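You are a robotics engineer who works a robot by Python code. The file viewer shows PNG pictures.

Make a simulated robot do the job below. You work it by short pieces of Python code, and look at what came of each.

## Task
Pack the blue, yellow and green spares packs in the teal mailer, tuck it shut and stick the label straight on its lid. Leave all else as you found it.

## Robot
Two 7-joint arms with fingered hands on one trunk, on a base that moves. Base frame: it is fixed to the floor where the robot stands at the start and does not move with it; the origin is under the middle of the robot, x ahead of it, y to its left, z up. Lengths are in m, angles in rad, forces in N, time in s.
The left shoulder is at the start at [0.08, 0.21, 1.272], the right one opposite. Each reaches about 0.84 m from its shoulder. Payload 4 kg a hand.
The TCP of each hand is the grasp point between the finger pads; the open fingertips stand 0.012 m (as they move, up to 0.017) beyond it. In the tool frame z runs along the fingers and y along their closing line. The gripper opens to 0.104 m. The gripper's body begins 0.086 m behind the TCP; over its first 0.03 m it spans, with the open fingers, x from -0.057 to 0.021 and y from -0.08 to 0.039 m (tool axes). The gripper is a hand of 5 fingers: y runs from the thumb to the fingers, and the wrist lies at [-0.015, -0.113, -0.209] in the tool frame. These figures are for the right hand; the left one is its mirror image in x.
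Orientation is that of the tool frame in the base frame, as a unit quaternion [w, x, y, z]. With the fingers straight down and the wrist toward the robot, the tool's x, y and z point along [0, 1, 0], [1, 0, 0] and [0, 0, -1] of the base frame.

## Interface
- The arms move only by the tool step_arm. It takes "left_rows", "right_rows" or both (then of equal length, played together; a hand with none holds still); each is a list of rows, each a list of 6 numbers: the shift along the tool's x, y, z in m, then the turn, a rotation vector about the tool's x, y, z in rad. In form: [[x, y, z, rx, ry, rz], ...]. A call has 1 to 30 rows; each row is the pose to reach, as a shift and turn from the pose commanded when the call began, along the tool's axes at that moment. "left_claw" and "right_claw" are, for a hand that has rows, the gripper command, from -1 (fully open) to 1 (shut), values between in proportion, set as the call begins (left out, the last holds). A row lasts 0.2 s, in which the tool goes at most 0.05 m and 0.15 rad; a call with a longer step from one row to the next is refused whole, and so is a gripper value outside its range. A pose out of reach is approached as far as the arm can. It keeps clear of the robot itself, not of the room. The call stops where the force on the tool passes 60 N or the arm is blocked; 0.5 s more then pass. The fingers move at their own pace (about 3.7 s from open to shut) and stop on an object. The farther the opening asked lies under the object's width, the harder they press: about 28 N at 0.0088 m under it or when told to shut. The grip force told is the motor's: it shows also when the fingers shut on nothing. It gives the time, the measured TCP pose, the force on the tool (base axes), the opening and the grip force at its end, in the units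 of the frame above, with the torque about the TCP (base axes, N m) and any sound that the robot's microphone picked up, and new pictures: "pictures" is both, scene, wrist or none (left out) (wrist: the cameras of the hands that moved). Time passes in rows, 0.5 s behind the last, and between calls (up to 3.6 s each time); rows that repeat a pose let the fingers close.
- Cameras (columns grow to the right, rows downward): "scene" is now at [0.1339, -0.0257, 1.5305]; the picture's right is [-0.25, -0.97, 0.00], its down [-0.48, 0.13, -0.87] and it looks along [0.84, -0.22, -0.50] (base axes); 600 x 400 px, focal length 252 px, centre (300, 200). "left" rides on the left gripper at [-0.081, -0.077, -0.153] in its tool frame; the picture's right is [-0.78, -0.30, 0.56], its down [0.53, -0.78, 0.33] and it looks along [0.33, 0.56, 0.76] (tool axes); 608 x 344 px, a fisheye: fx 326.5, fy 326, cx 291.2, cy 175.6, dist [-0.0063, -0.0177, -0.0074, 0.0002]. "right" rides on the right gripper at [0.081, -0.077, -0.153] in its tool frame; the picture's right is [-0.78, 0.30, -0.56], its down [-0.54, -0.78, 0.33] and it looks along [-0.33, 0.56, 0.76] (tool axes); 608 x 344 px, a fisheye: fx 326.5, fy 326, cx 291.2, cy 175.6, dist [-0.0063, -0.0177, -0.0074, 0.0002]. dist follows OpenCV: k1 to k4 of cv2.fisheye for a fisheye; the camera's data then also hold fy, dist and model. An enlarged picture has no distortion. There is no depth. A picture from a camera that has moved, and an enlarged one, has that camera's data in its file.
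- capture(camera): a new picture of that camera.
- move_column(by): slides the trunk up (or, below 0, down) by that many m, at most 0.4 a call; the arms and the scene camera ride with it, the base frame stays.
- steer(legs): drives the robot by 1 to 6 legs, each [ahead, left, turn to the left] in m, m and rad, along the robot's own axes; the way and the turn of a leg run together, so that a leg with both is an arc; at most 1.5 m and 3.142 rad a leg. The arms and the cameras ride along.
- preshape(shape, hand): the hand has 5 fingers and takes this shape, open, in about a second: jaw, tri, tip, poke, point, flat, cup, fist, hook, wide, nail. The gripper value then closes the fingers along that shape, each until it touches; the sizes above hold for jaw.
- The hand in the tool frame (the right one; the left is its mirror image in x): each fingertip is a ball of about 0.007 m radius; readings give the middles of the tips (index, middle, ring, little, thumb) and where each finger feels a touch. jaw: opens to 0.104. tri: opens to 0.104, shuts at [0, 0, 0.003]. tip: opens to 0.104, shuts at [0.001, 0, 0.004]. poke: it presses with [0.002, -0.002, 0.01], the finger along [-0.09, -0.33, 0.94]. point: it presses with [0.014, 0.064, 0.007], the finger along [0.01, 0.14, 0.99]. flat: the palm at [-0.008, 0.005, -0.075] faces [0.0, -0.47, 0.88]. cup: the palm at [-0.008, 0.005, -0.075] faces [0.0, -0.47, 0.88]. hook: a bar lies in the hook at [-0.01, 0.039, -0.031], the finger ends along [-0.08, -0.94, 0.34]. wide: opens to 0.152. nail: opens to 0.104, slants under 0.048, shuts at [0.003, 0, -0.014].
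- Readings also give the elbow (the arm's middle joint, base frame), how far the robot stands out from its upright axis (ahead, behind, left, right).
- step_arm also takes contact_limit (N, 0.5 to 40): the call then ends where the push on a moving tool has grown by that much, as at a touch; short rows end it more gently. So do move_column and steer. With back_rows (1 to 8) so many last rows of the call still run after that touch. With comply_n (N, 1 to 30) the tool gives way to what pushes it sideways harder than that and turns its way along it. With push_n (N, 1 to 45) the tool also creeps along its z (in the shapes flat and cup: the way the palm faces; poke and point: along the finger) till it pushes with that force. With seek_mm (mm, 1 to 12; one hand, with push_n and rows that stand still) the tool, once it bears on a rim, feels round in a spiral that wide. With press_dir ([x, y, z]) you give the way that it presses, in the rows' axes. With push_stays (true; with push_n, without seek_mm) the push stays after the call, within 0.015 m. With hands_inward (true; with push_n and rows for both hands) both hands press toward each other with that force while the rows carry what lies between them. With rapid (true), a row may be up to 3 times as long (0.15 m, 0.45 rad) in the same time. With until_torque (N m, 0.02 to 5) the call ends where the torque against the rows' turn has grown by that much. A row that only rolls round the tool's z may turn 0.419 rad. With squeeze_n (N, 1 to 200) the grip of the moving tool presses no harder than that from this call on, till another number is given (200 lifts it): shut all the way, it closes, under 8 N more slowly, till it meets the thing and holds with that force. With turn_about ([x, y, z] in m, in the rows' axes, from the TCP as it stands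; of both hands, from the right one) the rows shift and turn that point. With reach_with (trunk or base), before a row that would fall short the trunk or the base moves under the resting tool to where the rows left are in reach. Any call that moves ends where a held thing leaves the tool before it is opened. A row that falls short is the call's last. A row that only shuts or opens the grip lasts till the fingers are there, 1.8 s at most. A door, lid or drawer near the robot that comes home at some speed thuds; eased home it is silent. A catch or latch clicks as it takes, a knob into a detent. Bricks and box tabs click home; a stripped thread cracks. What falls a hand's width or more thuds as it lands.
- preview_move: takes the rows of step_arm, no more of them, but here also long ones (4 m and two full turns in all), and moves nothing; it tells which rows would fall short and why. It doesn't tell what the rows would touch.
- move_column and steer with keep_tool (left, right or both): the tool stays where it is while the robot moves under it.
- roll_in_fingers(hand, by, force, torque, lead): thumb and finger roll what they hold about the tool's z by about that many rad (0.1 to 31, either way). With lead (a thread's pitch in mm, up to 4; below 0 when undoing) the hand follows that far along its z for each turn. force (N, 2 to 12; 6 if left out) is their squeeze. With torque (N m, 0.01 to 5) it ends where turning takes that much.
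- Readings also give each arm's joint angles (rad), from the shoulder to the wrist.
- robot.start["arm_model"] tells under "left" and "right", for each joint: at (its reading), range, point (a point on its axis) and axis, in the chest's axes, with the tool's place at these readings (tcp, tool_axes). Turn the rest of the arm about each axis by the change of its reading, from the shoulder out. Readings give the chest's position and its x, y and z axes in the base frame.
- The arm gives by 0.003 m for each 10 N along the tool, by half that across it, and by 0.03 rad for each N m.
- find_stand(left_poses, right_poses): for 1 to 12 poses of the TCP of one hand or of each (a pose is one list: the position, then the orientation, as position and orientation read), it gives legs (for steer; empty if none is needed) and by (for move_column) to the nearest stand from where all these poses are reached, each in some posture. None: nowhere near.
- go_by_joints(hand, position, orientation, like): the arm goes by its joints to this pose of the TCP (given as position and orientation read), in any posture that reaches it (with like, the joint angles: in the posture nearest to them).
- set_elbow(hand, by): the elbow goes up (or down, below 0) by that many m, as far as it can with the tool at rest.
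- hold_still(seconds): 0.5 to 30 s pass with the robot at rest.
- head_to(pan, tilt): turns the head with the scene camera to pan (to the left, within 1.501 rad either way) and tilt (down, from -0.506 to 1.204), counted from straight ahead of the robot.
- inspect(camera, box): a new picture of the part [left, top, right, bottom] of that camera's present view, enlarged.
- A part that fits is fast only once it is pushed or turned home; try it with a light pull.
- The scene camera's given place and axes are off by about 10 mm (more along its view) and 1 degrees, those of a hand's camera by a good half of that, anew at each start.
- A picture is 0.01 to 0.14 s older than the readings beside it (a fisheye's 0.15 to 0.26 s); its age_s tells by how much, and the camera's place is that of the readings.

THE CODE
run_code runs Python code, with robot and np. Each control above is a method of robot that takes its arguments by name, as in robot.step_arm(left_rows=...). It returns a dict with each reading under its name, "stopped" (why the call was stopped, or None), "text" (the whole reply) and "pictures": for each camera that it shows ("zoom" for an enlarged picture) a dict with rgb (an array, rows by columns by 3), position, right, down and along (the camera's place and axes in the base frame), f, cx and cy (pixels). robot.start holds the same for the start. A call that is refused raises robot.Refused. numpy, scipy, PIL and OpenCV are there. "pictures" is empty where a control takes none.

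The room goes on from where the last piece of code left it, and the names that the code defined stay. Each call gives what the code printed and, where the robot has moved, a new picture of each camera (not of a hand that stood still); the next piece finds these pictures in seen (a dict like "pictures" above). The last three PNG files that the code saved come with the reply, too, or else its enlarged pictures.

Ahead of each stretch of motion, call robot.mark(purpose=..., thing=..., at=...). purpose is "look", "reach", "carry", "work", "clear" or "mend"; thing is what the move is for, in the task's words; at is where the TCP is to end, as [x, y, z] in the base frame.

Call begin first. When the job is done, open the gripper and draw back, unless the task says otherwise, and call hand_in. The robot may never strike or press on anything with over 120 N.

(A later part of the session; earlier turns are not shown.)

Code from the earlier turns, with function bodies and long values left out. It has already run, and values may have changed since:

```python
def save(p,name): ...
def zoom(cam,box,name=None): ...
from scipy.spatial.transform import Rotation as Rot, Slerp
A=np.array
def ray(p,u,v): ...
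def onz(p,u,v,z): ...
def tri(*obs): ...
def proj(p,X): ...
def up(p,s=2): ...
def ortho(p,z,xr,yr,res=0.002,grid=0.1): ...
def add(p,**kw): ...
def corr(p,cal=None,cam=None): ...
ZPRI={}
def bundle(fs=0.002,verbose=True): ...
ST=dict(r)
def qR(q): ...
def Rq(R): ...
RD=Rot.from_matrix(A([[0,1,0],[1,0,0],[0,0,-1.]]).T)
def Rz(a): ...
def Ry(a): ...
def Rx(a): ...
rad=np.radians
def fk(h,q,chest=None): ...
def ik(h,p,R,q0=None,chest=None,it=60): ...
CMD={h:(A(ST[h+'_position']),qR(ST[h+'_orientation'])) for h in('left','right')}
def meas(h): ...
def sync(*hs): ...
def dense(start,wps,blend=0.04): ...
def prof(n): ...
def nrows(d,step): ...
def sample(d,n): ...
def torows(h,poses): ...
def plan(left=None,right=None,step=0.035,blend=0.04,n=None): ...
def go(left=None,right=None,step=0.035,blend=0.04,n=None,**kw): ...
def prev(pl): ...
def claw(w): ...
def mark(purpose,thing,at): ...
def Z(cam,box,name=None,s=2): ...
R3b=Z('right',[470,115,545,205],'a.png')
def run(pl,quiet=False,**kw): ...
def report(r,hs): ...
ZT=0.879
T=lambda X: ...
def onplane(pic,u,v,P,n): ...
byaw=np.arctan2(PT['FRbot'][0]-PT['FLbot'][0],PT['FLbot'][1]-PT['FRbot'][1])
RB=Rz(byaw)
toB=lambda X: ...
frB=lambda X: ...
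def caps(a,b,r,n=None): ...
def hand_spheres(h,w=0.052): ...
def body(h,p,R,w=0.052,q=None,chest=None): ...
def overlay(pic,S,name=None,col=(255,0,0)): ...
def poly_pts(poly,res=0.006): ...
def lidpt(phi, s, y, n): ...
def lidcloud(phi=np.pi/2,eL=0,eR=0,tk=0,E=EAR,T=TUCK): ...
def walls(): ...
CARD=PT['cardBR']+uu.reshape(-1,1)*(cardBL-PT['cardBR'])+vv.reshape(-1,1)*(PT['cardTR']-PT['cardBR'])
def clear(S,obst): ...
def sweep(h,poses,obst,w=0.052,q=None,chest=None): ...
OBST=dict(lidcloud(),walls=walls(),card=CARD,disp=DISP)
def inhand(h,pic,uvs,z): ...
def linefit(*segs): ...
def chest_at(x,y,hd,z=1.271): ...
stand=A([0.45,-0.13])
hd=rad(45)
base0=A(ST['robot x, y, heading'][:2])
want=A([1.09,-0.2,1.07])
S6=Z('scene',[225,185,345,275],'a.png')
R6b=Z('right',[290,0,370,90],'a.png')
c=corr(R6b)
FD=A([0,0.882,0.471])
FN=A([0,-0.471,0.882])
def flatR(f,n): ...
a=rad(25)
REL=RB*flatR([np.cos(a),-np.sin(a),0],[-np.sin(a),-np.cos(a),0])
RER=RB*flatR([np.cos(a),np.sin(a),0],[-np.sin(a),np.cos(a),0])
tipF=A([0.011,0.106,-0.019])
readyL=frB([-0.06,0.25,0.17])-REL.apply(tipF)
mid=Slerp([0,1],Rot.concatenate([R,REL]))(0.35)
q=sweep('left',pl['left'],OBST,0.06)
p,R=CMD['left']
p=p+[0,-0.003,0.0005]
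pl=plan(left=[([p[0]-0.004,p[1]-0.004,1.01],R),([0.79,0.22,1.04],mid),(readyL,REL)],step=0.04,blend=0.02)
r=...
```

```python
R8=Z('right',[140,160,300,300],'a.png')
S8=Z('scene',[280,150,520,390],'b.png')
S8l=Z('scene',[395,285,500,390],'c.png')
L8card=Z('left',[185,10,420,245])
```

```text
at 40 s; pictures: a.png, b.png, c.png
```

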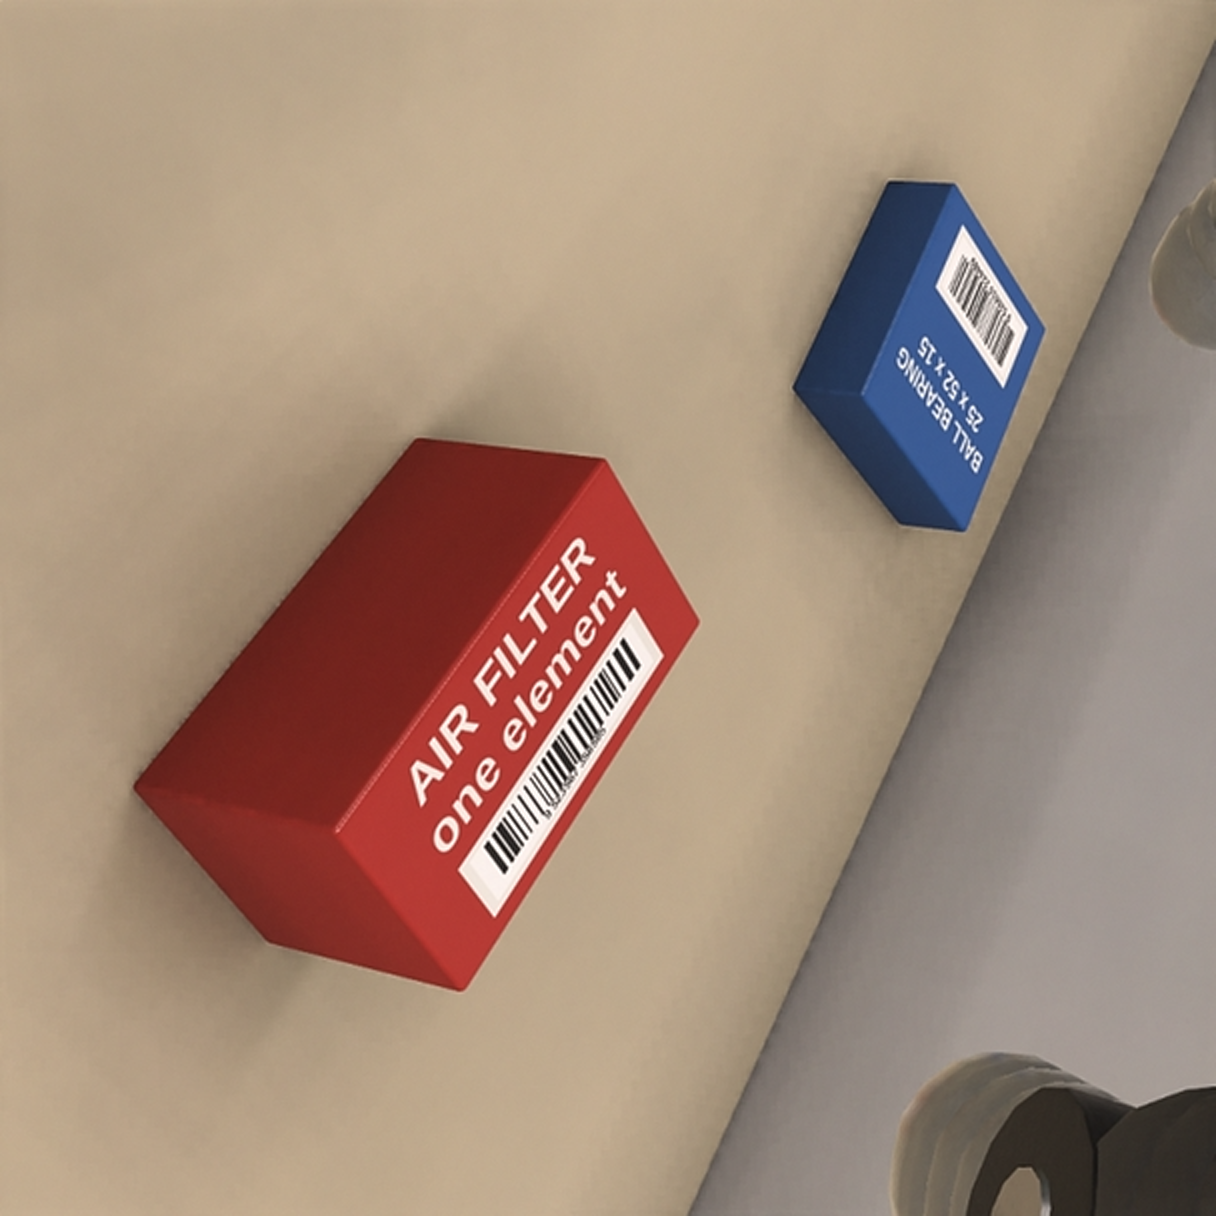

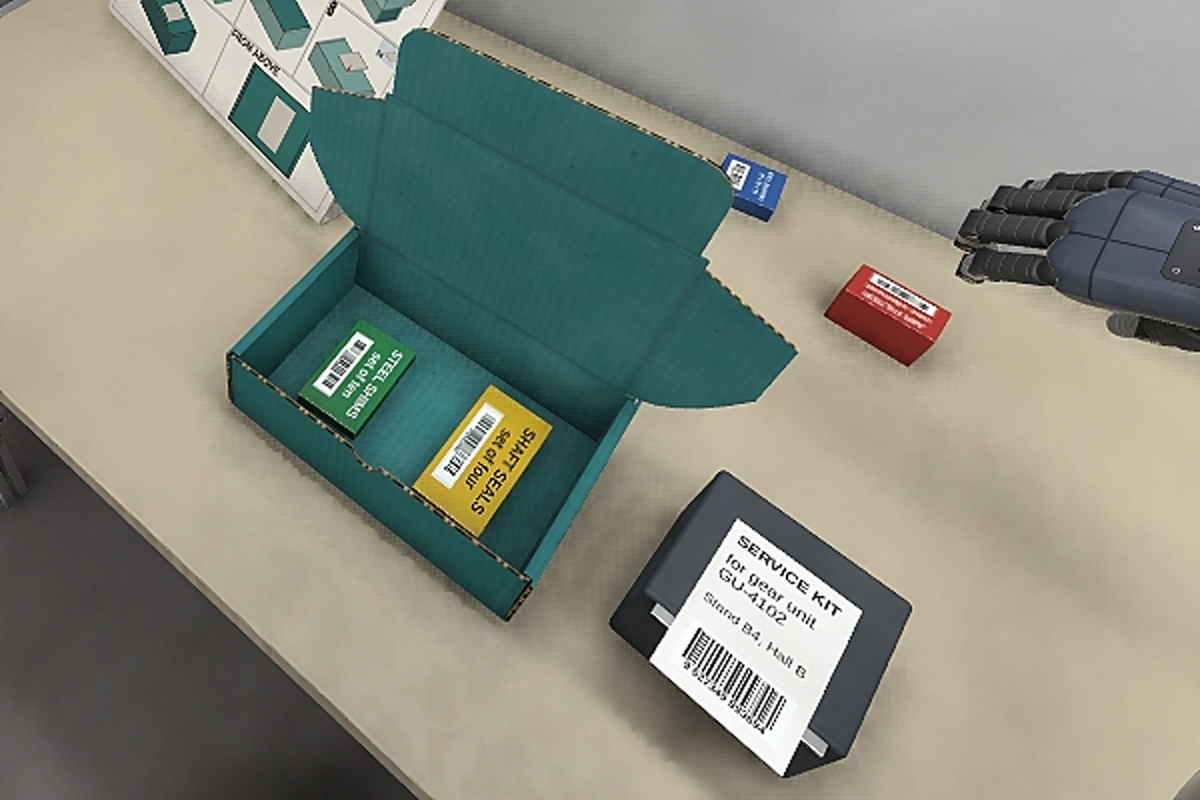

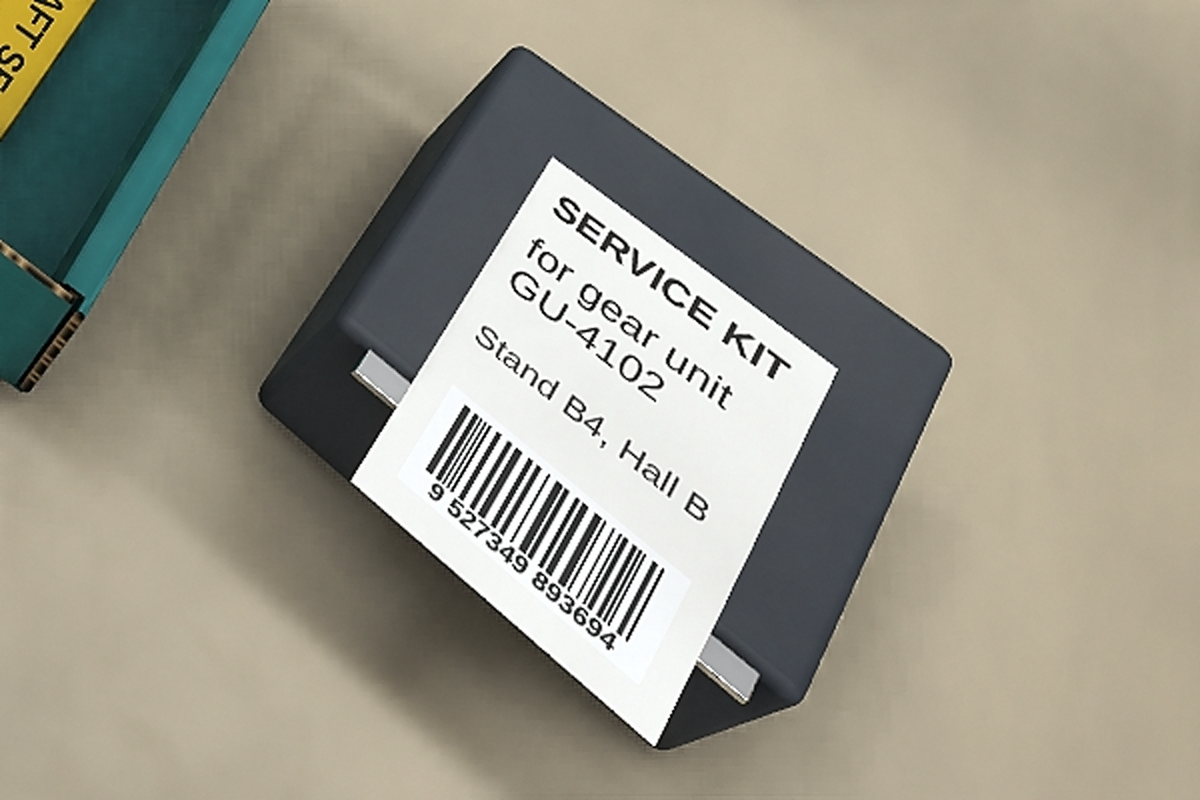

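```python
add(R8,b1=(954,182),b2=(861,395),b3=(964,532),b4=(1046,328),b1b=(888,182),b2b=(793,388),b3b=(900,524),red=(133,787))
add(S8,b2=(773,209),b3=(787,174),b2b=(767,221),red=(909,366),earRtip=(797,352),earR2=(756,402),lab1=(738,518),lab2=(863,610),lab3=(784,777),lab4=(649,660),dotE=(719,339),dotT=(577,153),dotA=(408,182),cardBR=(319,223))
for k in('b1b','b2b','b3b'):ZPRI[k]=(ZT+0.0005,0.001)
PT=bundle(verbose=False)
for k in('b1','b2','b3','b4','b1b','b2b','b3b','lab1','lab2','lab3','lab4','earRtip','earLtip'):print(k,PT[k])
c=corr(R8);print([onz(c,u,v,ZT+0.018) for u,v in[(954,182),(861,395),(964,532),(1046,328)]],onz(c,1216,40,ZT),onz(c,690,1216,ZT))
RED=A([(x,y,z) for x in np.linspace(1.17,1.214,6) for y in np.linspace(-0.204,-0.131,9) for z in(0.9,0.92)])
pB=np.mean([PT['b%d'%i] for i in(1,2,3,4)],0);pB[2]=0.894
for tilt in(15,20,25,30):
    Rb=Rz(rad(7))*Ry(rad(-tilt))*Rz(rad(90))*RD
    pl=plan(right=[(pB+[-0.012,-0.004,0.06],Rb),(pB,Rb)]);print(tilt)
    sweep('right',pl['right'],dict({k:OBST[k] for k in('earR','tuck','disp')},red=RED),0.08);prev(pl)
```

```text
scene [-0.002   0.0019  0.0033 -0.0147 -0.0006 -0.0093  0.0006] [0.0009 0.0011 0.0012 0.0014 0.0011 0.0008 0.0017]
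left [-0.0008  0.0007  0.0055  0.0012  0.008   0.0073 -0.0023] [0.0005 0.0005 0.0008 0.0013 0.0014 0.0011 0.0021]
right [-0.0007 -0.0045  0.0096  0.0009 -0.0079 -0.0011  0.0014] [0.0004 0.0004 0.0008 0.001  0.0009 0.0005 0.0016]
cost 197.07776241264776
b1 [ 1.2365 -0.0053  0.8977]
b2 [ 1.2456 -0.0583  0.8967]
b3 [ 1.299  -0.0522  0.8971]
b4 [1.2906 0.0018 0.898 ]
b1b [ 1.2382 -0.0044  0.8797]
b2b [ 1.2457 -0.0583  0.8794]
b3b [ 1.299  -0.0521  0.8799]
lab1 [ 0.8972 -0.1325  0.9553]
lab2 [ 0.896  -0.2096  0.9529]
lab3 [ 0.7788 -0.2021  0.9549]
lab4 [ 0.7831 -0.126   0.9549]
earRtip [ 0.9331 -0.1024  1.0792]
earLtip [0.9217 0.2487 1.0802]
[array([ 1.2373, -0.005 ,  0.897 ]), array([ 1.2447, -0.0596,  0.897 ]), array([ 1.2984, -0.0529,  0.897 ]), array([1.2919, 0.0022, 0.897 ])] [1.3289 0.1492 0.879 ] [ 1.3424 -0.1903  0.879 ]
15
right ik err 0.0144 q [ 0.66    1.2683 -0.577   0.0449  1.2856 -1.1156 -1.894 ] {'earR': (0.0451, 11), 'tuck': (0.0849, 10), 'disp': (0.068, 3), 'red': (0.0505, 6), 'table': (0.0016, 11), 'wall': (0.0317, 11)}
right hand would fall short: row 10, 11, 12 (row 10: joint 4 at its end (1 is at the shoulder); short by 0.009 m and 0.0 rad; the last pose is in reach with the trunk moved by -0.1 m; with reach_with the robot looks for a place from which the rows are in reach)
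right fingertips at the last pose, as now bent (base frame): [[1.259, 0.008, 0.89], [1.276, 0.01, 0.894], [1.29, 0.012, 0.902], [1.302, 0.016, 0.918], [1.274, -0.068, 0.892]]
20
right ik err 0.0016 q [ 0.6614  1.2564 -0.549   0.0449  1.2874 -1.0682 -1.9644] {'earR': (0.0429, 11), 'tuck': (0.0847, 11), 'disp': (0.0642, 4), 'red': (0.0506, 6), 'table': (0.0012, 11), 'wall': (0.0339, 11)}
every row is in reach
right fingertips at the last pose, as now bent (base frame): [[1.26, 0.008, 0.889], [1.276, 0.01, 0.895], [1.289, 0.011, 0.905], [1.3, 0.016, 0.921], [1.274, -0.068, 0.892]]
25
right ik err 0.0002 q [ 0.7409  1.1227 -0.5791  0.3195  1.2459 -1.0337 -1.8929] {'earR': (0.0475, 11), 'tuck': (0.1091, 11), 'disp': (0.0596, 4), 'red': (0.0507, 6), 'table': (0.0008, 11), 'wall': (0.0363, 11)}
every row is in reach
right fingertips at the last pose, as now bent (base frame): [[1.26, 0.008, 0.889], [1.276, 0.01, 0.896], [1.288, 0.011, 0.907], [1.297, 0.015, 0.924], [1.275, -0.068, 0.892]]
30
right ik err 0.0002 q [ 0.7944  1.029  -0.5976  0.4915  1.2175 -0.9814 -1.8796] {'earR': (0.0604, 11), 'tuck': (0.1263, 11), 'disp': (0.0539, 5), 'red': (0.0502, 11), 'table': (0.0005, 11), 'wall': (0.0391, 11)}
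every row is in reach
right fingertips at the last pose, as now bent (base frame): [[1.261, 0.008, 0.889], [1.276, 0.01, 0.897], [1.287, 0.011, 0.909], [1.295, 0.015, 0.927], [1.275, -0.068, 0.893]]
at 40 s; pictures: scene
```

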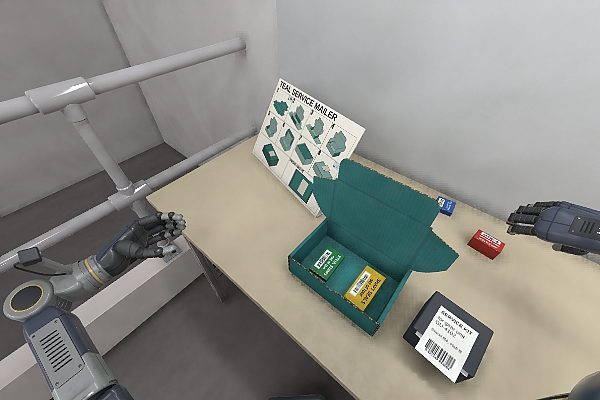

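```python
Rb=Rz(rad(7.3))*Ry(rad(-23))*Rz(rad(90))*RD
bT=pB+[0.001,0.001,0.0]
mark('reach','blue spares pack',bT)
r=go(right=[(bT+[-0.02,-0.012,0.075],Rb),(bT+[-0.002,0,0.032],Rb)],right_claw=claw(0.08),step=0.035)
print(clear(body('right',*meas('right'),0.08,ST['right_joint angles']),dict(OBST,red=RED)))
R9=Z('right',[170,110,400,340],'a.png')
```

```text
t 42.8 stopped: None [] chest [0.4532, -0.1271, 1.2728]
  right [ 1.2664 -0.0285  0.9267] err [-0.0005 -0.001   0.0007] rot [ 0.0035  0.0002 -0.0042] F [-0.4, 0.6, -0.6] T [0.02, 0.01, 0.01] w 0.0805 grip 0.2 q [0.766, 1.148, -0.574, 0.4, 1.203, -1.124, -1.789] touch None
{'lid': 0.1108, 'earL': 0.3346, 'earR': 0.0551, 'tuck': 0.1146, 'walls': 0.1683, 'card': 0.2877, 'disp': 0.1068, 'red': 0.0629}
at 43 s; pictures: scene, right, a.png
```

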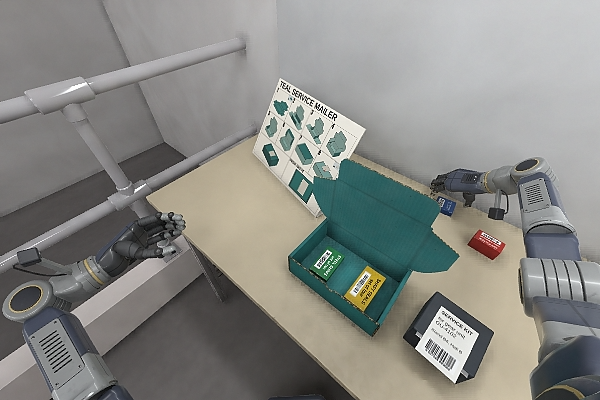

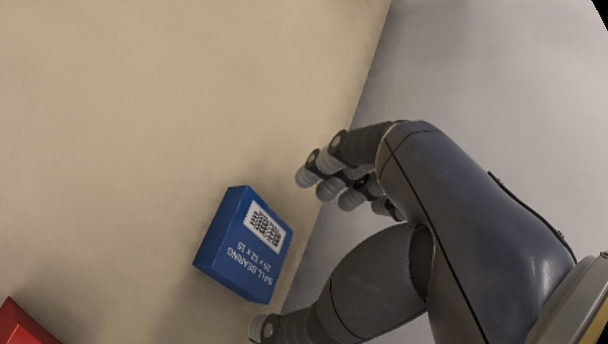

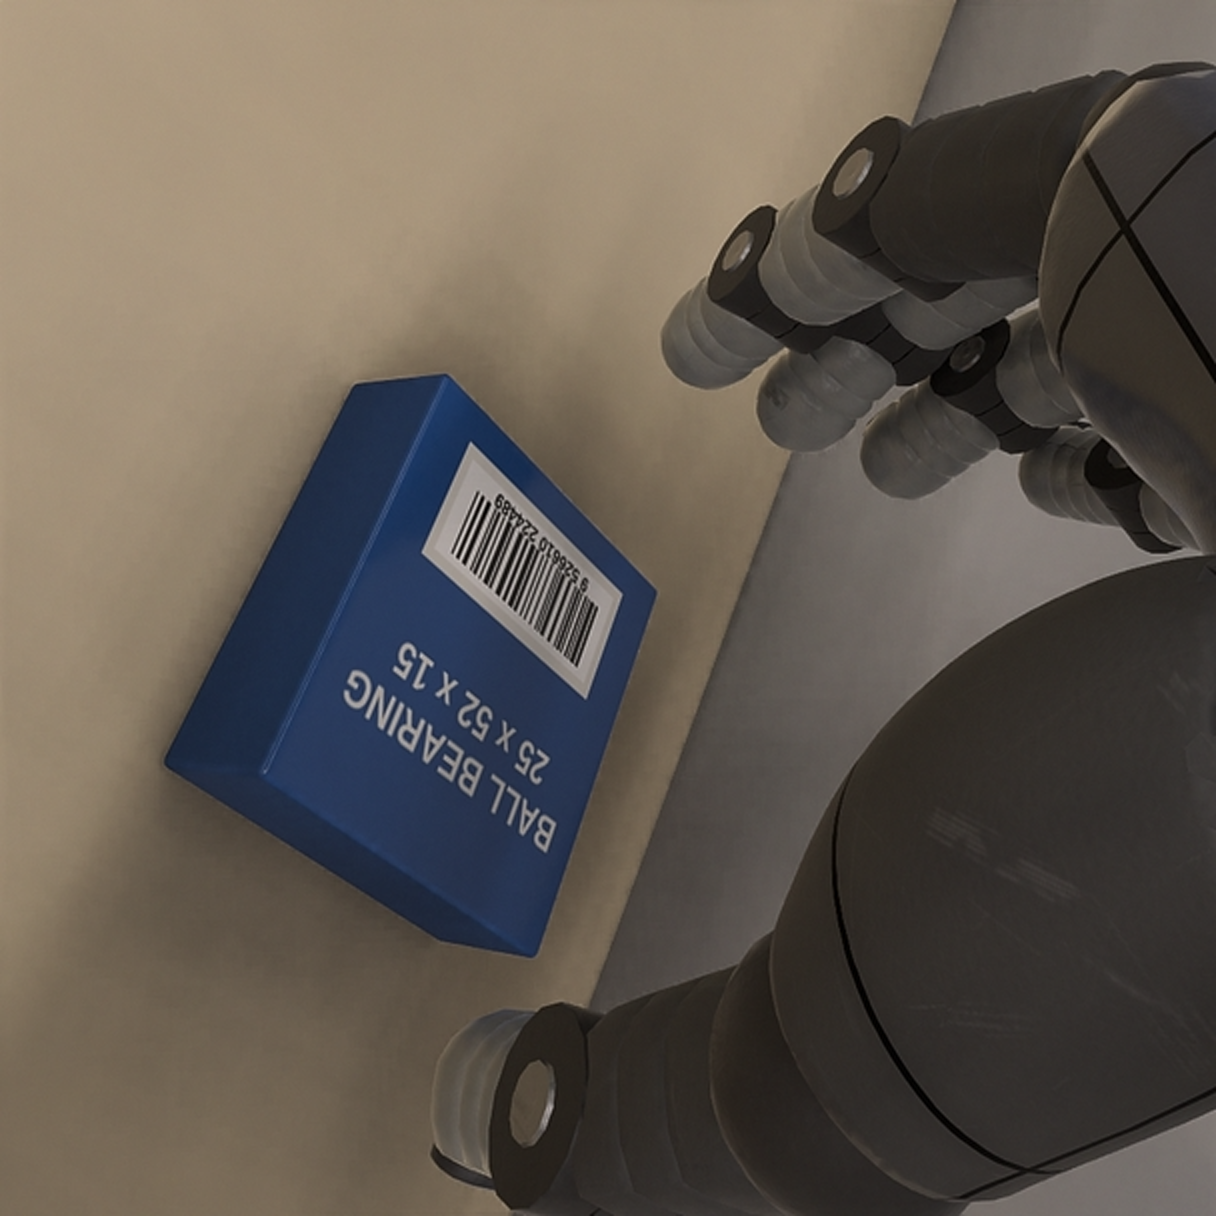

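```python
c=corr(R9);B4=A([onz(c,u,v,ZT+0.018) for u,v in[(445,374),(264,773),(535,958),(658,591)]]);print(B4,B4.mean(0),[onz(c,u,v,ZT) for u,v in[(354,385),(163,764),(440,940)]])
bT=np.r_[B4.mean(0)[:2]+[0.0,0.002],0.8935]
mark('reach','blue spares pack',bT)
r=go(right=[(bT,Rb)],step=0.008,contact_limit=3)
p,R=CMD['right']
if r['stopped']:p=p+[0,0,0.001]
r=run({'right':[(p,R)]*5},right_claw=1,squeeze_n=14)
print(ST['right_fingertips'])
R10=Z('right',[170,110,400,340],'a.png')
```

```text
[[ 1.2386 -0.0053  0.897 ]
 [ 1.2461 -0.0592  0.897 ]
 [ 1.3    -0.0526  0.897 ]
 [ 1.2933  0.002   0.897 ]] [ 1.2695 -0.0288  0.897 ] [array([ 1.2394, -0.0045,  0.879 ]), array([ 1.2465, -0.0592,  0.879 ]), array([ 1.301 , -0.0522,  0.879 ])]
t 44.9 stopped: None [] chest [0.4532, -0.1272, 1.2728]
  right [ 1.2694 -0.0265  0.895 ] err [-0.0001  0.0003  0.0015] rot [ 0.0035  0.0002 -0.0042] F [0.3, 1.0, -0.4] T [0.0, 0.01, -0.02] w 0.0805 grip 0.0 q [0.71, 1.171, -0.532, 0.22, 1.236, -1.056, -1.923] touch None
t 47.5 stopped: None [] chest [0.4531, -0.1271, 1.2728]
  right [ 1.2694 -0.0265  0.8953] err [-0.0001  0.0003  0.0018] rot [ 0.0035  0.0002 -0.0042] F [-0.2, 0.5, 0.3] T [-0.03, 0.02, -0.01] w 0.0482 grip 14.1 q [0.71, 1.171, -0.532, 0.222, 1.236, -1.058, -1.922] touch [[0.0062, 0.0274, 0.0049], [-0.0109, 0.0274, 0.0038], [-0.0251, 0.0272, 0.0066], None, [0.0006, -0.0284, 0.0023]]
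[[0.0057, 0.031, 0.0042], [-0.0108, 0.0324, 0.0036], [-0.0275, 0.0269, -0.0003], [-0.0431, 0.0278, -0.0125], [0.0005, -0.0337, 0.003]]
at 47 s; pictures: scene, right, a.png
```

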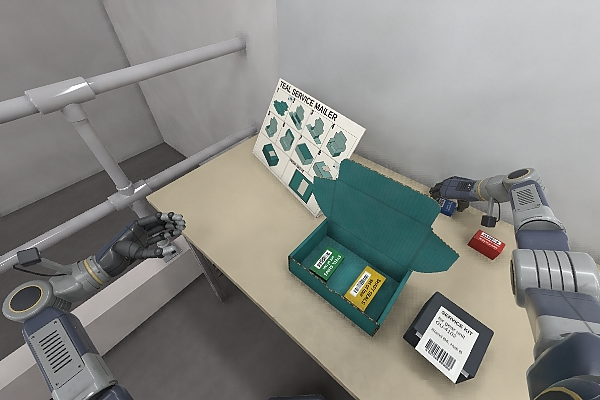

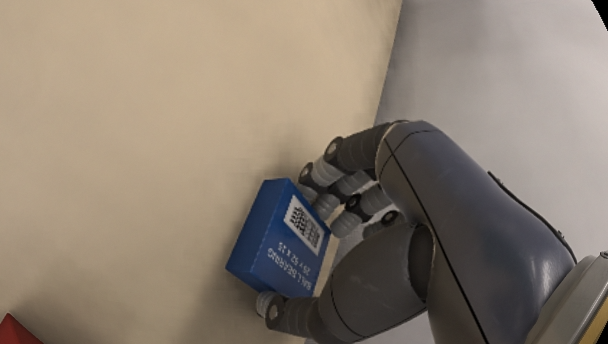

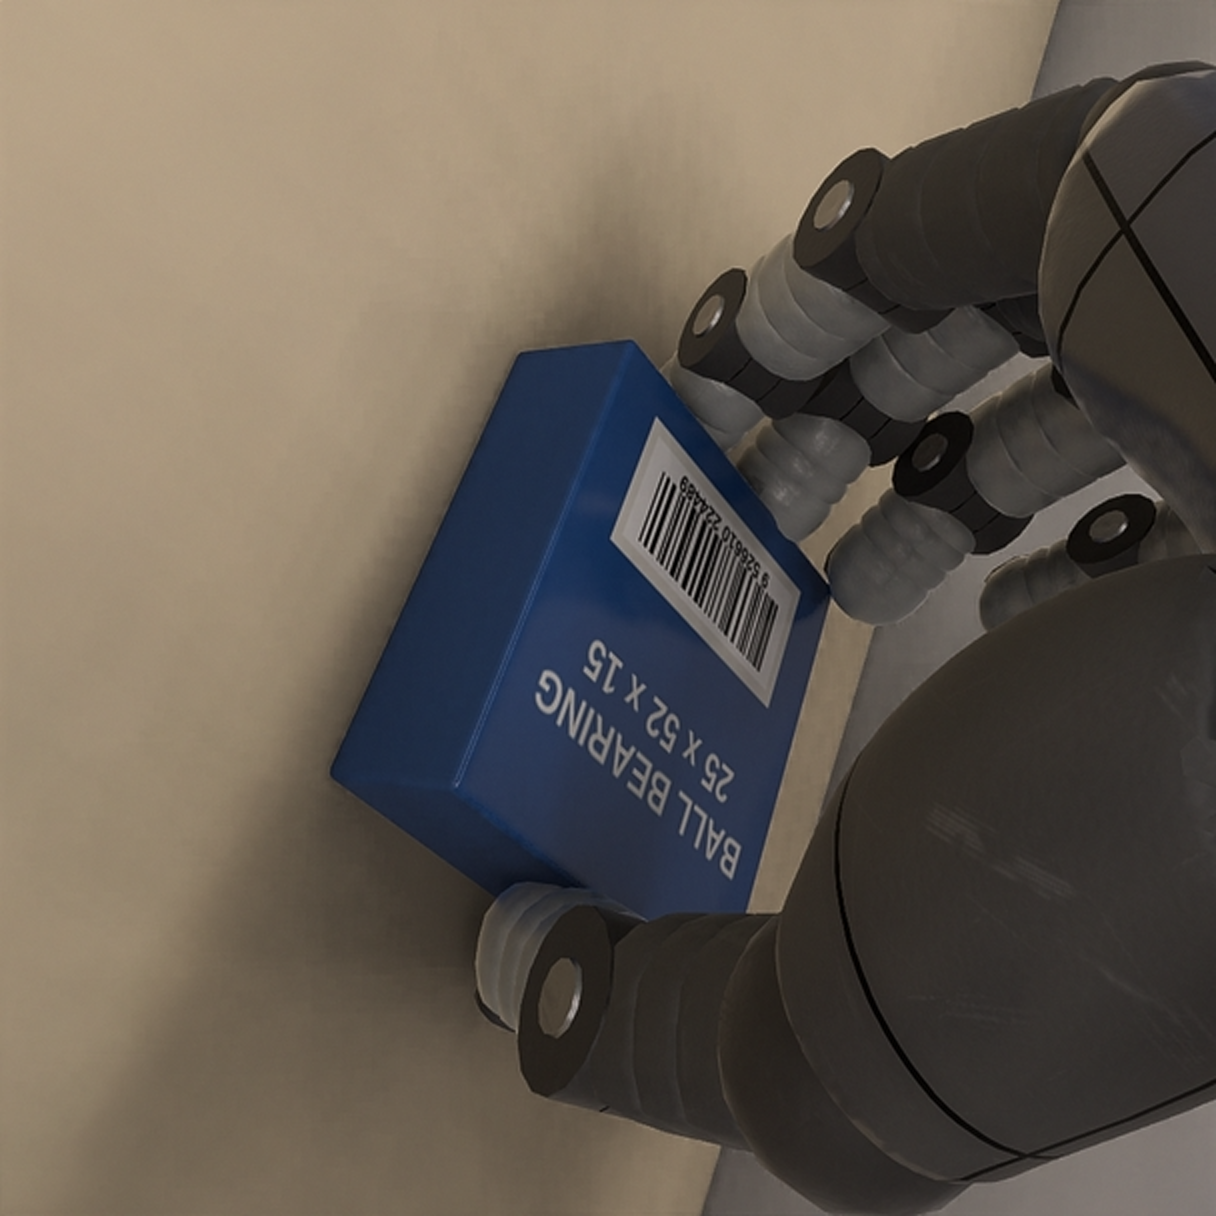

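```python
p,R=CMD['right'];Bhand=meas('right')[1].inv().apply(B4-meas('right')[0])
mark('carry','blue spares pack',[1.13,-0.15,1.04])
r=go(right=[(p+[-0.008,-0.004,0.075],R),([1.13,-0.15,1.04],Rz(rad(10))*R)],step=0.03)
for bx,cz in((0.2,1.272),(0.24,1.272),(0.24,1.35),(0.28,1.38)):
    ch=chest_at(bx,0.047,byaw,cz);print('---',bx,cz)
    Rbp=RB*Ry(rad(-23))*Rz(rad(90))*RD
    q=None
    tF=A([-0.011,0.106,-0.019]);Rt=RB*Rz(rad(0))*flatR([np.cos(rad(20)),0,-np.sin(rad(20))],[0,0,-1])
    for nm,pp,RR in[('blue',frB([-0.07,-0.05,0.03]),Rbp),('ear0',frB([0.015,-0.18,0.17])-RER.apply(tF),RER),('ear1',frB([-0.045,-0.09,0.17])-RER.apply(tF),RER),('tuck0',frB([0.015,-0.02,0.305])-Rt.apply(tF),Rt),('tuck1',frB([-0.16,-0.02,0.1])-Rt.apply(tF),Rt),('label',A([0.79,-0.165,0.955]),Ry(rad(-50))*RD),('label2',A([0.80,0.05,0.965]),Ry(rad(-50))*RD)]:
        q,e=ik('right',pp,RR,[0.3,0.6,-0.3,1.3,0.8,-1.4,-0.5],ch,200);print(nm,q,round(e,4),fk('right',q,ch)[2][3])
```

```text
t 50.3 stopped: None [] chest [0.4522, -0.1279, 1.2709]
  right [ 1.1302 -0.1497  1.0414] err [0.0002 0.0003 0.0014] rot [-0.0008 -0.0038 -0.0032] F [-0.1, 0.0, -0.9] T [0.01, 0.02, 0.0] w 0.0482 grip 14.6 q [1.279, 0.927, -0.62, 1.339, 1.248, -1.709, -1.567] touch [[0.0063, 0.0261, 0.0038], [-0.011, 0.0271, 0.0042], [-0.0259, 0.0273, 0.0075], None, [-0.0003, -0.0293, 0.0026]]
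--- 0.2 1.272
blue [ 0.1013  0.8929 -0.4799  0.7989  0.9614 -1.1602 -1.5796] 0.0 [ 0.509  -0.1816  1.0708]
ear0 [ 0.251   0.6232  0.1563  0.9768  1.4702 -1.2517  0.0269] 0.0 [ 0.4437 -0.1886  1.0175]
ear1 [ 0.0993  0.3451  0.0798  1.3641  1.463  -1.055   0.161 ] 0.0 [ 0.3705 -0.1612  0.9834]
tuck0 [-0.1499  1.1473 -0.4585  1.255   0.0637 -1.6324  0.537 ] 0.0001 [ 0.5506 -0.1175  1.1332]
tuck1 [-0.1476  0.2738 -0.588   1.8303 -0.3638 -1.4625  0.6915] 0.0 [ 0.3538 -0.1566  0.9791]
label [ 0.3502 -0.032  -0.2258  1.6316  0.811  -0.1239 -0.8194] 0.0001 [ 0.2588 -0.1526  0.973 ]
label2 [-0.3426  0.2084 -0.2758  1.4272 -1.3505 -0.6594  1.406 ] 0.0001 [ 0.33   -0.1466  0.9749]
--- 0.24 1.272
blue [ 0.1638  0.7547 -0.512   1.0473  0.8992 -1.2174 -1.4842] 0.0 [ 0.5176 -0.1921  1.0422]
ear0 [ 0.2712  0.488   0.1423  1.1747  1.4754 -1.2754  0.0939] 0.0 [ 0.4482 -0.1835  0.9983]
ear1 [ 0.1326  0.2157  0.0482  1.5212  1.4645 -1.0607  0.1932] 0.0 [ 0.3724 -0.1608  0.9751]
tuck0 [-0.1488  1.0815 -0.4746  1.4295  0.0427 -1.7462  0.5651] 0.0001 [ 0.5812 -0.1198  1.1161]
tuck1 [-0.1519  0.1744 -0.6501  1.9368 -0.4426 -1.504   0.7228] 0.0001 [ 0.3658 -0.1626  0.9742]
label [ 0.2181 -0.1681 -0.073   1.7459  1.0487 -0.1282 -1.0637] 0.0001 [ 0.2589 -0.1461  0.9797]
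label2 [-0.1913  0.108  -0.4984  1.5423 -1.363  -0.7346  1.4101] 0.0 [ 0.3445 -0.1634  0.9722]
--- 0.24 1.35
blue [ 0.1248  0.7054 -0.4998  0.8478  0.946  -1.0454 -1.6594] 0.0 [ 0.5072 -0.1834  1.1109]
ear0 [ 0.2828  0.4794  0.1417  0.9259  1.5553 -1.2728 -0.1747] 0.0 [ 0.4456 -0.1844  1.0753]
ear1 [ 0.1368  0.1882  0.0444  1.2908  1.613  -1.053  -0.1029] 0.0 [ 0.3642 -0.1603  1.052 ]
tuck0 [-0.1474  0.8767 -0.4761  1.4553 -0.0481 -1.5895  0.5781] 0.0001 [ 0.5448 -0.1269  1.1452]
tuck1 [-0.0965  0.0287 -0.6601  1.7714 -0.5271 -1.2212  0.7972] 0.0 [ 0.3223 -0.1705  1.05  ]
label [ 0.5798 -0.1671 -0.3629  1.4746  2.3548 -0.2605 -2.4423] 0.0001 [ 0.2658 -0.1281  1.0575]
label2 [-0.1123  0.1121 -0.6048  1.2838 -1.6381 -0.7426  1.7988] 0.0 [ 0.3465 -0.1662  1.0504]
--- 0.28 1.38
blue [ 0.1708  0.5551 -0.5243  0.9778  0.8982 -1.0204 -1.6584] 0.0 [ 0.5084 -0.1869  1.1165]
ear0 [ 0.3185  0.3528  0.12    0.9943  1.5904 -1.2997 -0.2321] 0.0 [ 0.4501 -0.1789  1.0921]
ear1 [ 0.192   0.0625 -0.0006  1.3241  1.6706 -1.0716 -0.2073] 0.0 [ 0.3666 -0.1572  1.0797]
tuck0 [-0.1521  0.7251 -0.5006  1.6038 -0.1201 -1.6081  0.6073] 0.0001 [ 0.552  -0.1325  1.1445]
tuck1 [-0.004  -0.1361 -0.7639  1.7738 -0.6628 -1.1163  0.8593] 0.0001 [ 0.3134 -0.1734  1.0849]
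label [ 0.7025 -0.2853 -0.3626  1.447   2.3164 -0.43   -2.4871] 0.0001 [ 0.2831 -0.0996  1.0975]
label2 [ 1.533  -0.8786 -0.8946  1.2632 -1.116   0.6655  0.1523] 0.0 [0.3348 0.0796 1.1985]
at 50 s; pictures: scene, right
```

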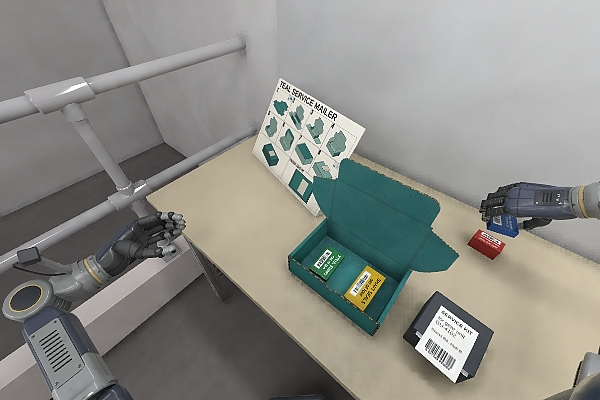

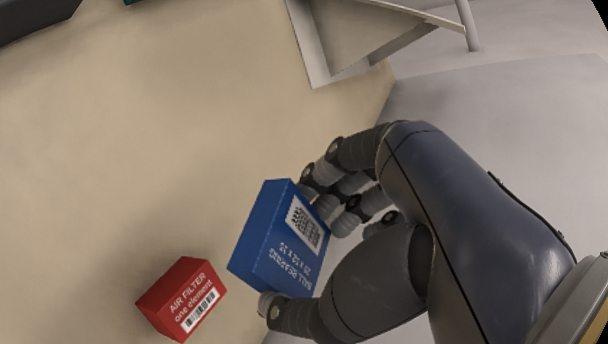

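```python
x0,y0,h0=ST['robot x, y, heading'];tgt=A([0.21,0.047]);dh=byaw-h0
d=Rz(-h0-dh/2).apply(np.r_[tgt-[x0,y0],0])/np.sinc(dh/2/np.pi)
mn={}
for h in('left','right'):
    S=body(h,*meas(h),0.06,ST[h+'_joint angles'])
    for t in np.linspace(0,1,11):
        b=A([x0,y0,0])+Rz(h0+dh*t/2).apply(d)*t*np.sinc(dh*t/2/np.pi)
        S2_=S.copy();S2_[:,:3]=b+Rz(dh*t).apply(S[:,:3]-[x0,y0,0])
        for k,v in clear(S2_,OBST).items():mn[h,k]=min(mn.get((h,k),9),v)
print(d,min(mn.values()),min(mn,key=mn.get))
end=np.r_[tgt,0]+Rz(dh).apply(meas('right')[0]-[x0,y0,0])
if min(mn.values())>0.04:
    mark('carry','blue spares pack',end)
    r=robot.steer(legs=[[float(d[0]),float(d[1]),float(dh)]]);ST.clear();ST.update(r);sync();report(r,['left','right']);print(r['robot x, y, heading'])
    S11=Z('scene',[220,150,370,260],'a.png')
```

```text
[-0.153   0.2617  0.    ] 0.0855 ('right', 'disp')
t 53.1 stopped: None [] chest [0.2121, 0.0475, 1.2718]
  left [0.65   0.3044 1.0619] err [0. 0. 0.] rot [0. 0. 0.] F [-0.1, -0.2, 0.1] T [0.0, -0.02, 0.02] w 0.0624 grip 0.1 q [0.733, 0.192, 0.059, 1.566, 1.571, -1.63, 0.192] touch None
  right [ 0.6928 -0.4318  1.0422] err [0. 0. 0.] rot [0. 0. 0.] F [-0.1, 0.2, -1.0] T [0.01, 0.02, 0.0] w 0.0483 grip 14.1 q [1.278, 0.93, -0.618, 1.333, 1.25, -1.71, -1.567] touch [[0.0047, 0.0261, 0.0039], [-0.0114, 0.0271, 0.0041], [-0.0253, 0.0272, 0.0072], None, [-0.0005, -0.028, 0.003]]
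[0.2112, 0.0472, 0.03]
at 53 s; pictures: scene, right, left, a.png
```

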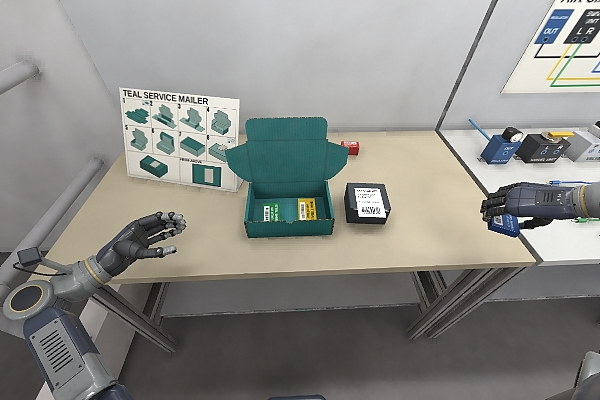

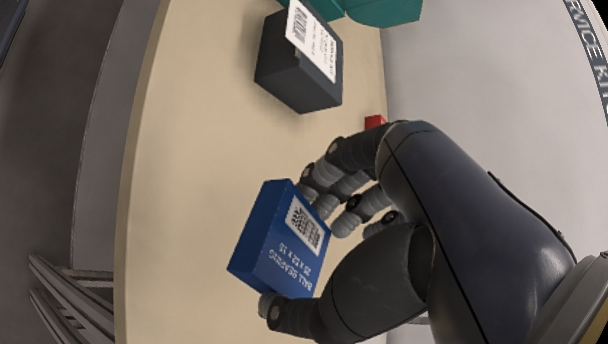

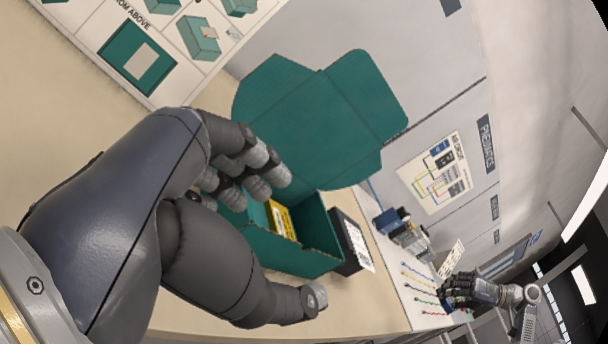

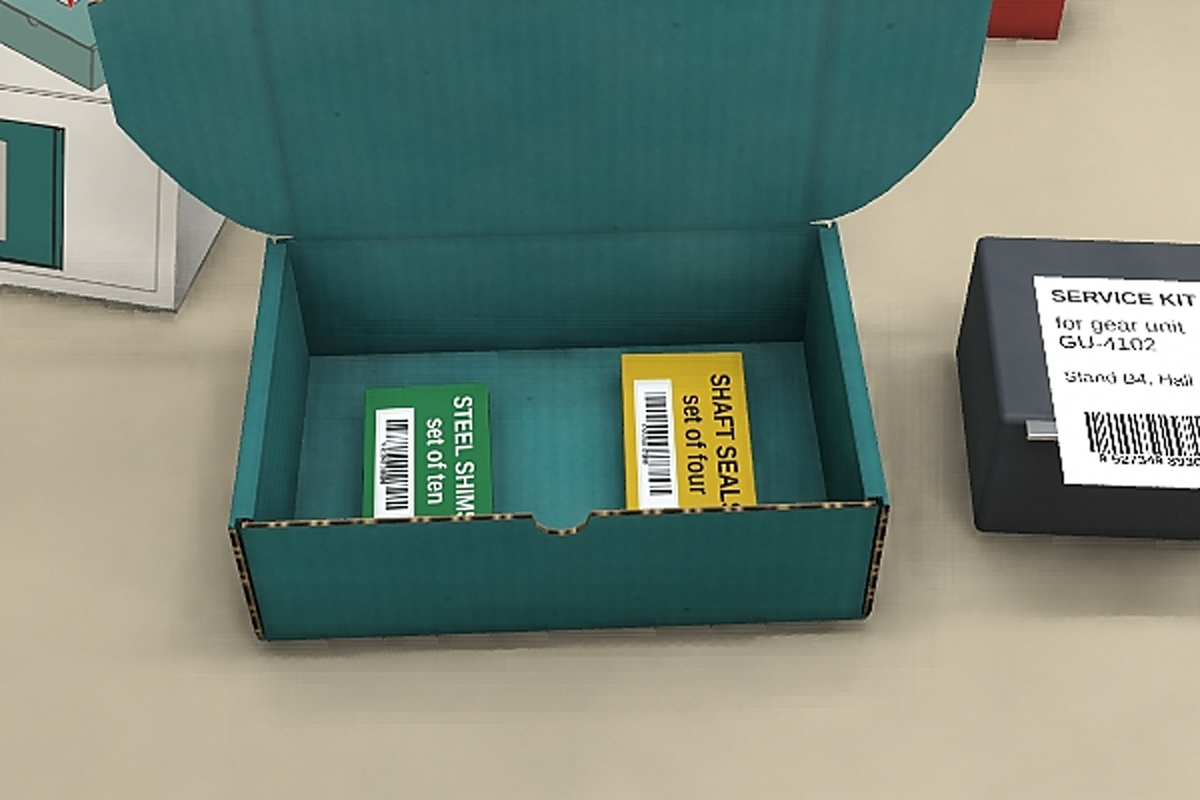

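```python
R11lab=Z('right',[240,0,370,125]);L11=Z('left',[220,40,420,290])
Rbp=RB*Ry(rad(-23))*Rz(rad(90))*RD;bP=frB([-0.068,-0.051,0.0315])
pl=plan(right=[(frB([-0.09,-0.049,0.14]),Rbp),(bP+[0,0,0.008],Rbp)],step=0.035,blend=0.035)
sweep('right',pl['right'],OBST,0.048)
mark('carry','blue spares pack',bP)
r=run(pl)
if not r['stopped']:
    r=go(right=[(bP+[0,0,-0.002],Rbp)],step=0.004,contact_limit=2.5)
S12=Z('scene',[220,150,370,260],'a.png')
```

```text
right ik err 0.0001 q [ 0.2294  0.9578 -0.8338  0.8596  1.1904 -1.078  -1.4733] {'lid': (0.0238, 17), 'earL': (0.1209, 18), 'earR': (0.0695, 17), 'tuck': (0.0645, 14), 'walls': (0.009, 18), 'card': (0.2044, 18), 'disp': (0.0578, 11), 'table': (0.0255, 18), 'wall': (0.4378, 18)}
t 57.4 stopped: None [] chest [0.2136, 0.0484, 1.2715]
  right [0.8606 0.0212 0.9197] err [0.     0.0013 0.0012] rot [ 0.0018  0.0008 -0.0033] F [-0.3, 0.4, -1.8] T [0.02, -0.02, 0.0] w 0.0477 grip 13.4 q [0.239, 0.942, -0.824, 0.895, 1.169, -1.089, -1.456] touch [[0.0055, 0.0267, 0.0037], [-0.0125, 0.0271, 0.0041], [-0.0251, 0.026, 0.0068], None, [0.0007, -0.0293, 0.0026]]
t 58.9 stopped: stopped in row 5 (right hand): the force on the tool changed by as much as was asked; the commanded pose now lies on the row's line, as far along as the tool got [] chest [0.2135, 0.0484, 1.2715]
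  right [0.8607 0.0205 0.9115] err [ 0.0001  0.0006 -0.    ] rot [ 0.0018  0.0027 -0.0033] F [0.1, -0.3, -0.4] T [0.04, -0.01, 0.05] w 0.0479 grip 13.6 q [0.232, 0.937, -0.82, 0.874, 1.171, -1.077, -1.471] touch [[0.0057, 0.0272, 0.0038], [-0.0121, 0.027, 0.0038], [-0.0271, 0.0278, 0.008], None, [-0.0003, -0.0296, 0.0031]]
at 59 s; pictures: scene, right, a.png
```

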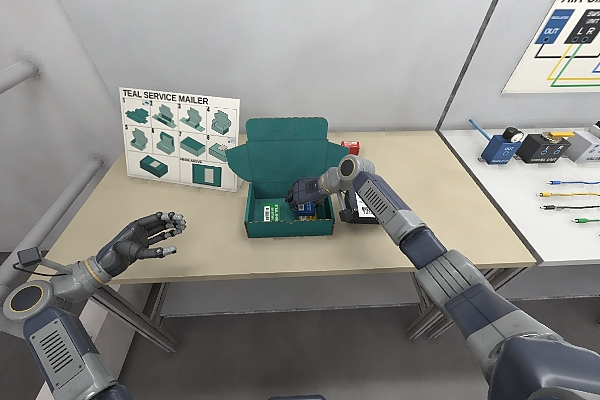

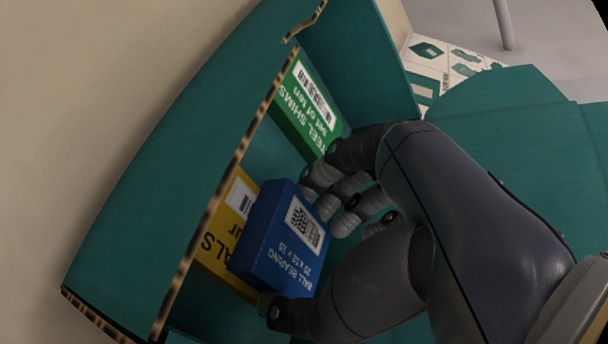

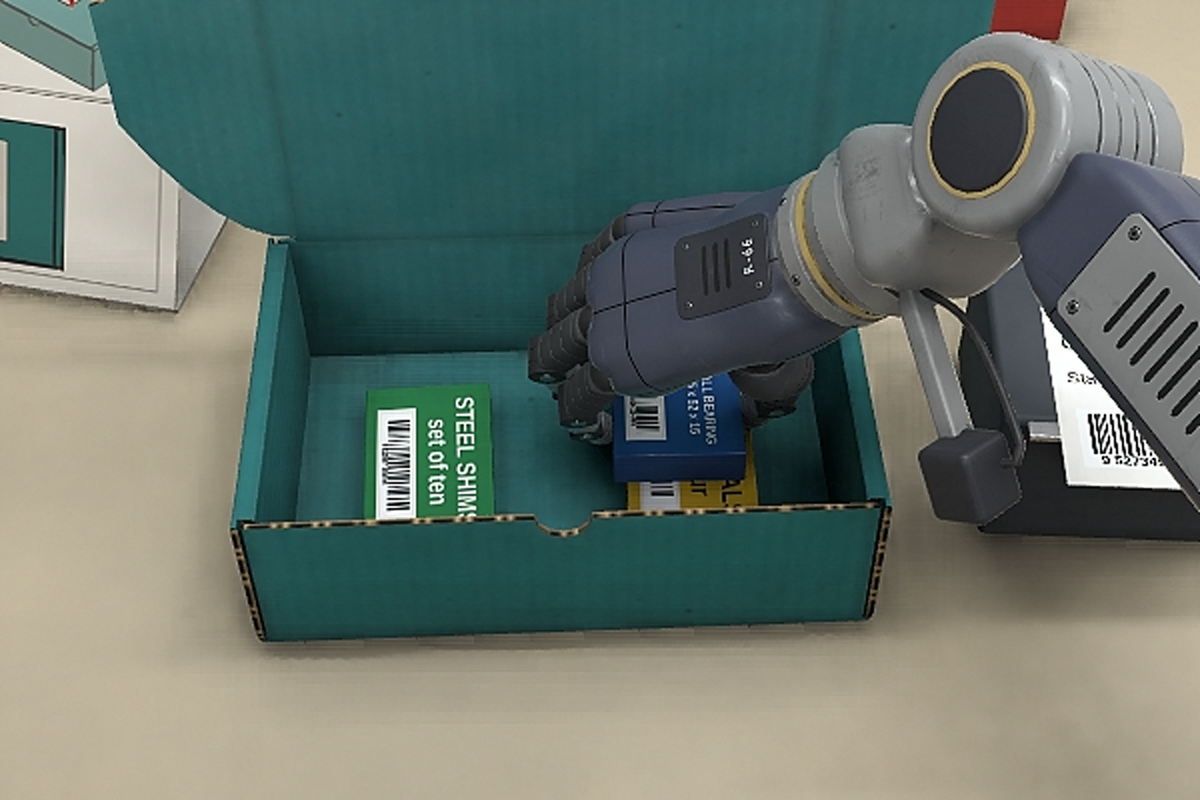

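```python
p,R=CMD['right']
mark('clear','blue spares pack',p)
r=run({'right':[(p+[0,0,0.0005],R)]*2},right_claw=claw(0.065))
mark('reach','side flaps of the teal mailer',CMD['left'][0])
r=robot.preshape(shape='flat',hand='left');ST.clear();ST.update(r);report(r,['left']);print(r['left_fingertips'])
S13=Z('scene',[60,180,240,300],'a.png')
```

```text
t 61.0 stopped: None [] chest [0.2135, 0.0484, 1.2715]
  right [0.862  0.0183 0.9122] err [ 0.0014 -0.0016  0.0002] rot [ 0.0018  0.0008 -0.0033] F [-0.4, 0.6, 0.8] T [0.04, 0.01, 0.01] w 0.0657 grip 0.1 q [0.236, 0.937, -0.819, 0.876, 1.173, -1.08, -1.475] touch None
t 61.9 stopped: None [] chest [0.2135, 0.0485, 1.2715]
  left [0.6504 0.3053 1.0623] err [0.0004 0.0009 0.0004] rot [0. 0. 0.] F [-0.1, 0.4, -0.4] T [-0.01, 0.02, 0.0] w 0.0 grip 0.0 q [0.733, 0.19, 0.061, 1.567, 1.573, -1.63, 0.19] touch None
[[-0.0113, 0.0936, -0.0211], [0.0112, 0.0996, -0.0128], [0.032, 0.0933, -0.0198], [0.0534, 0.0724, -0.0319], [-0.0457, 0.0541, -0.0454]]
at 62 s; pictures: scene, right, left, a.png
```

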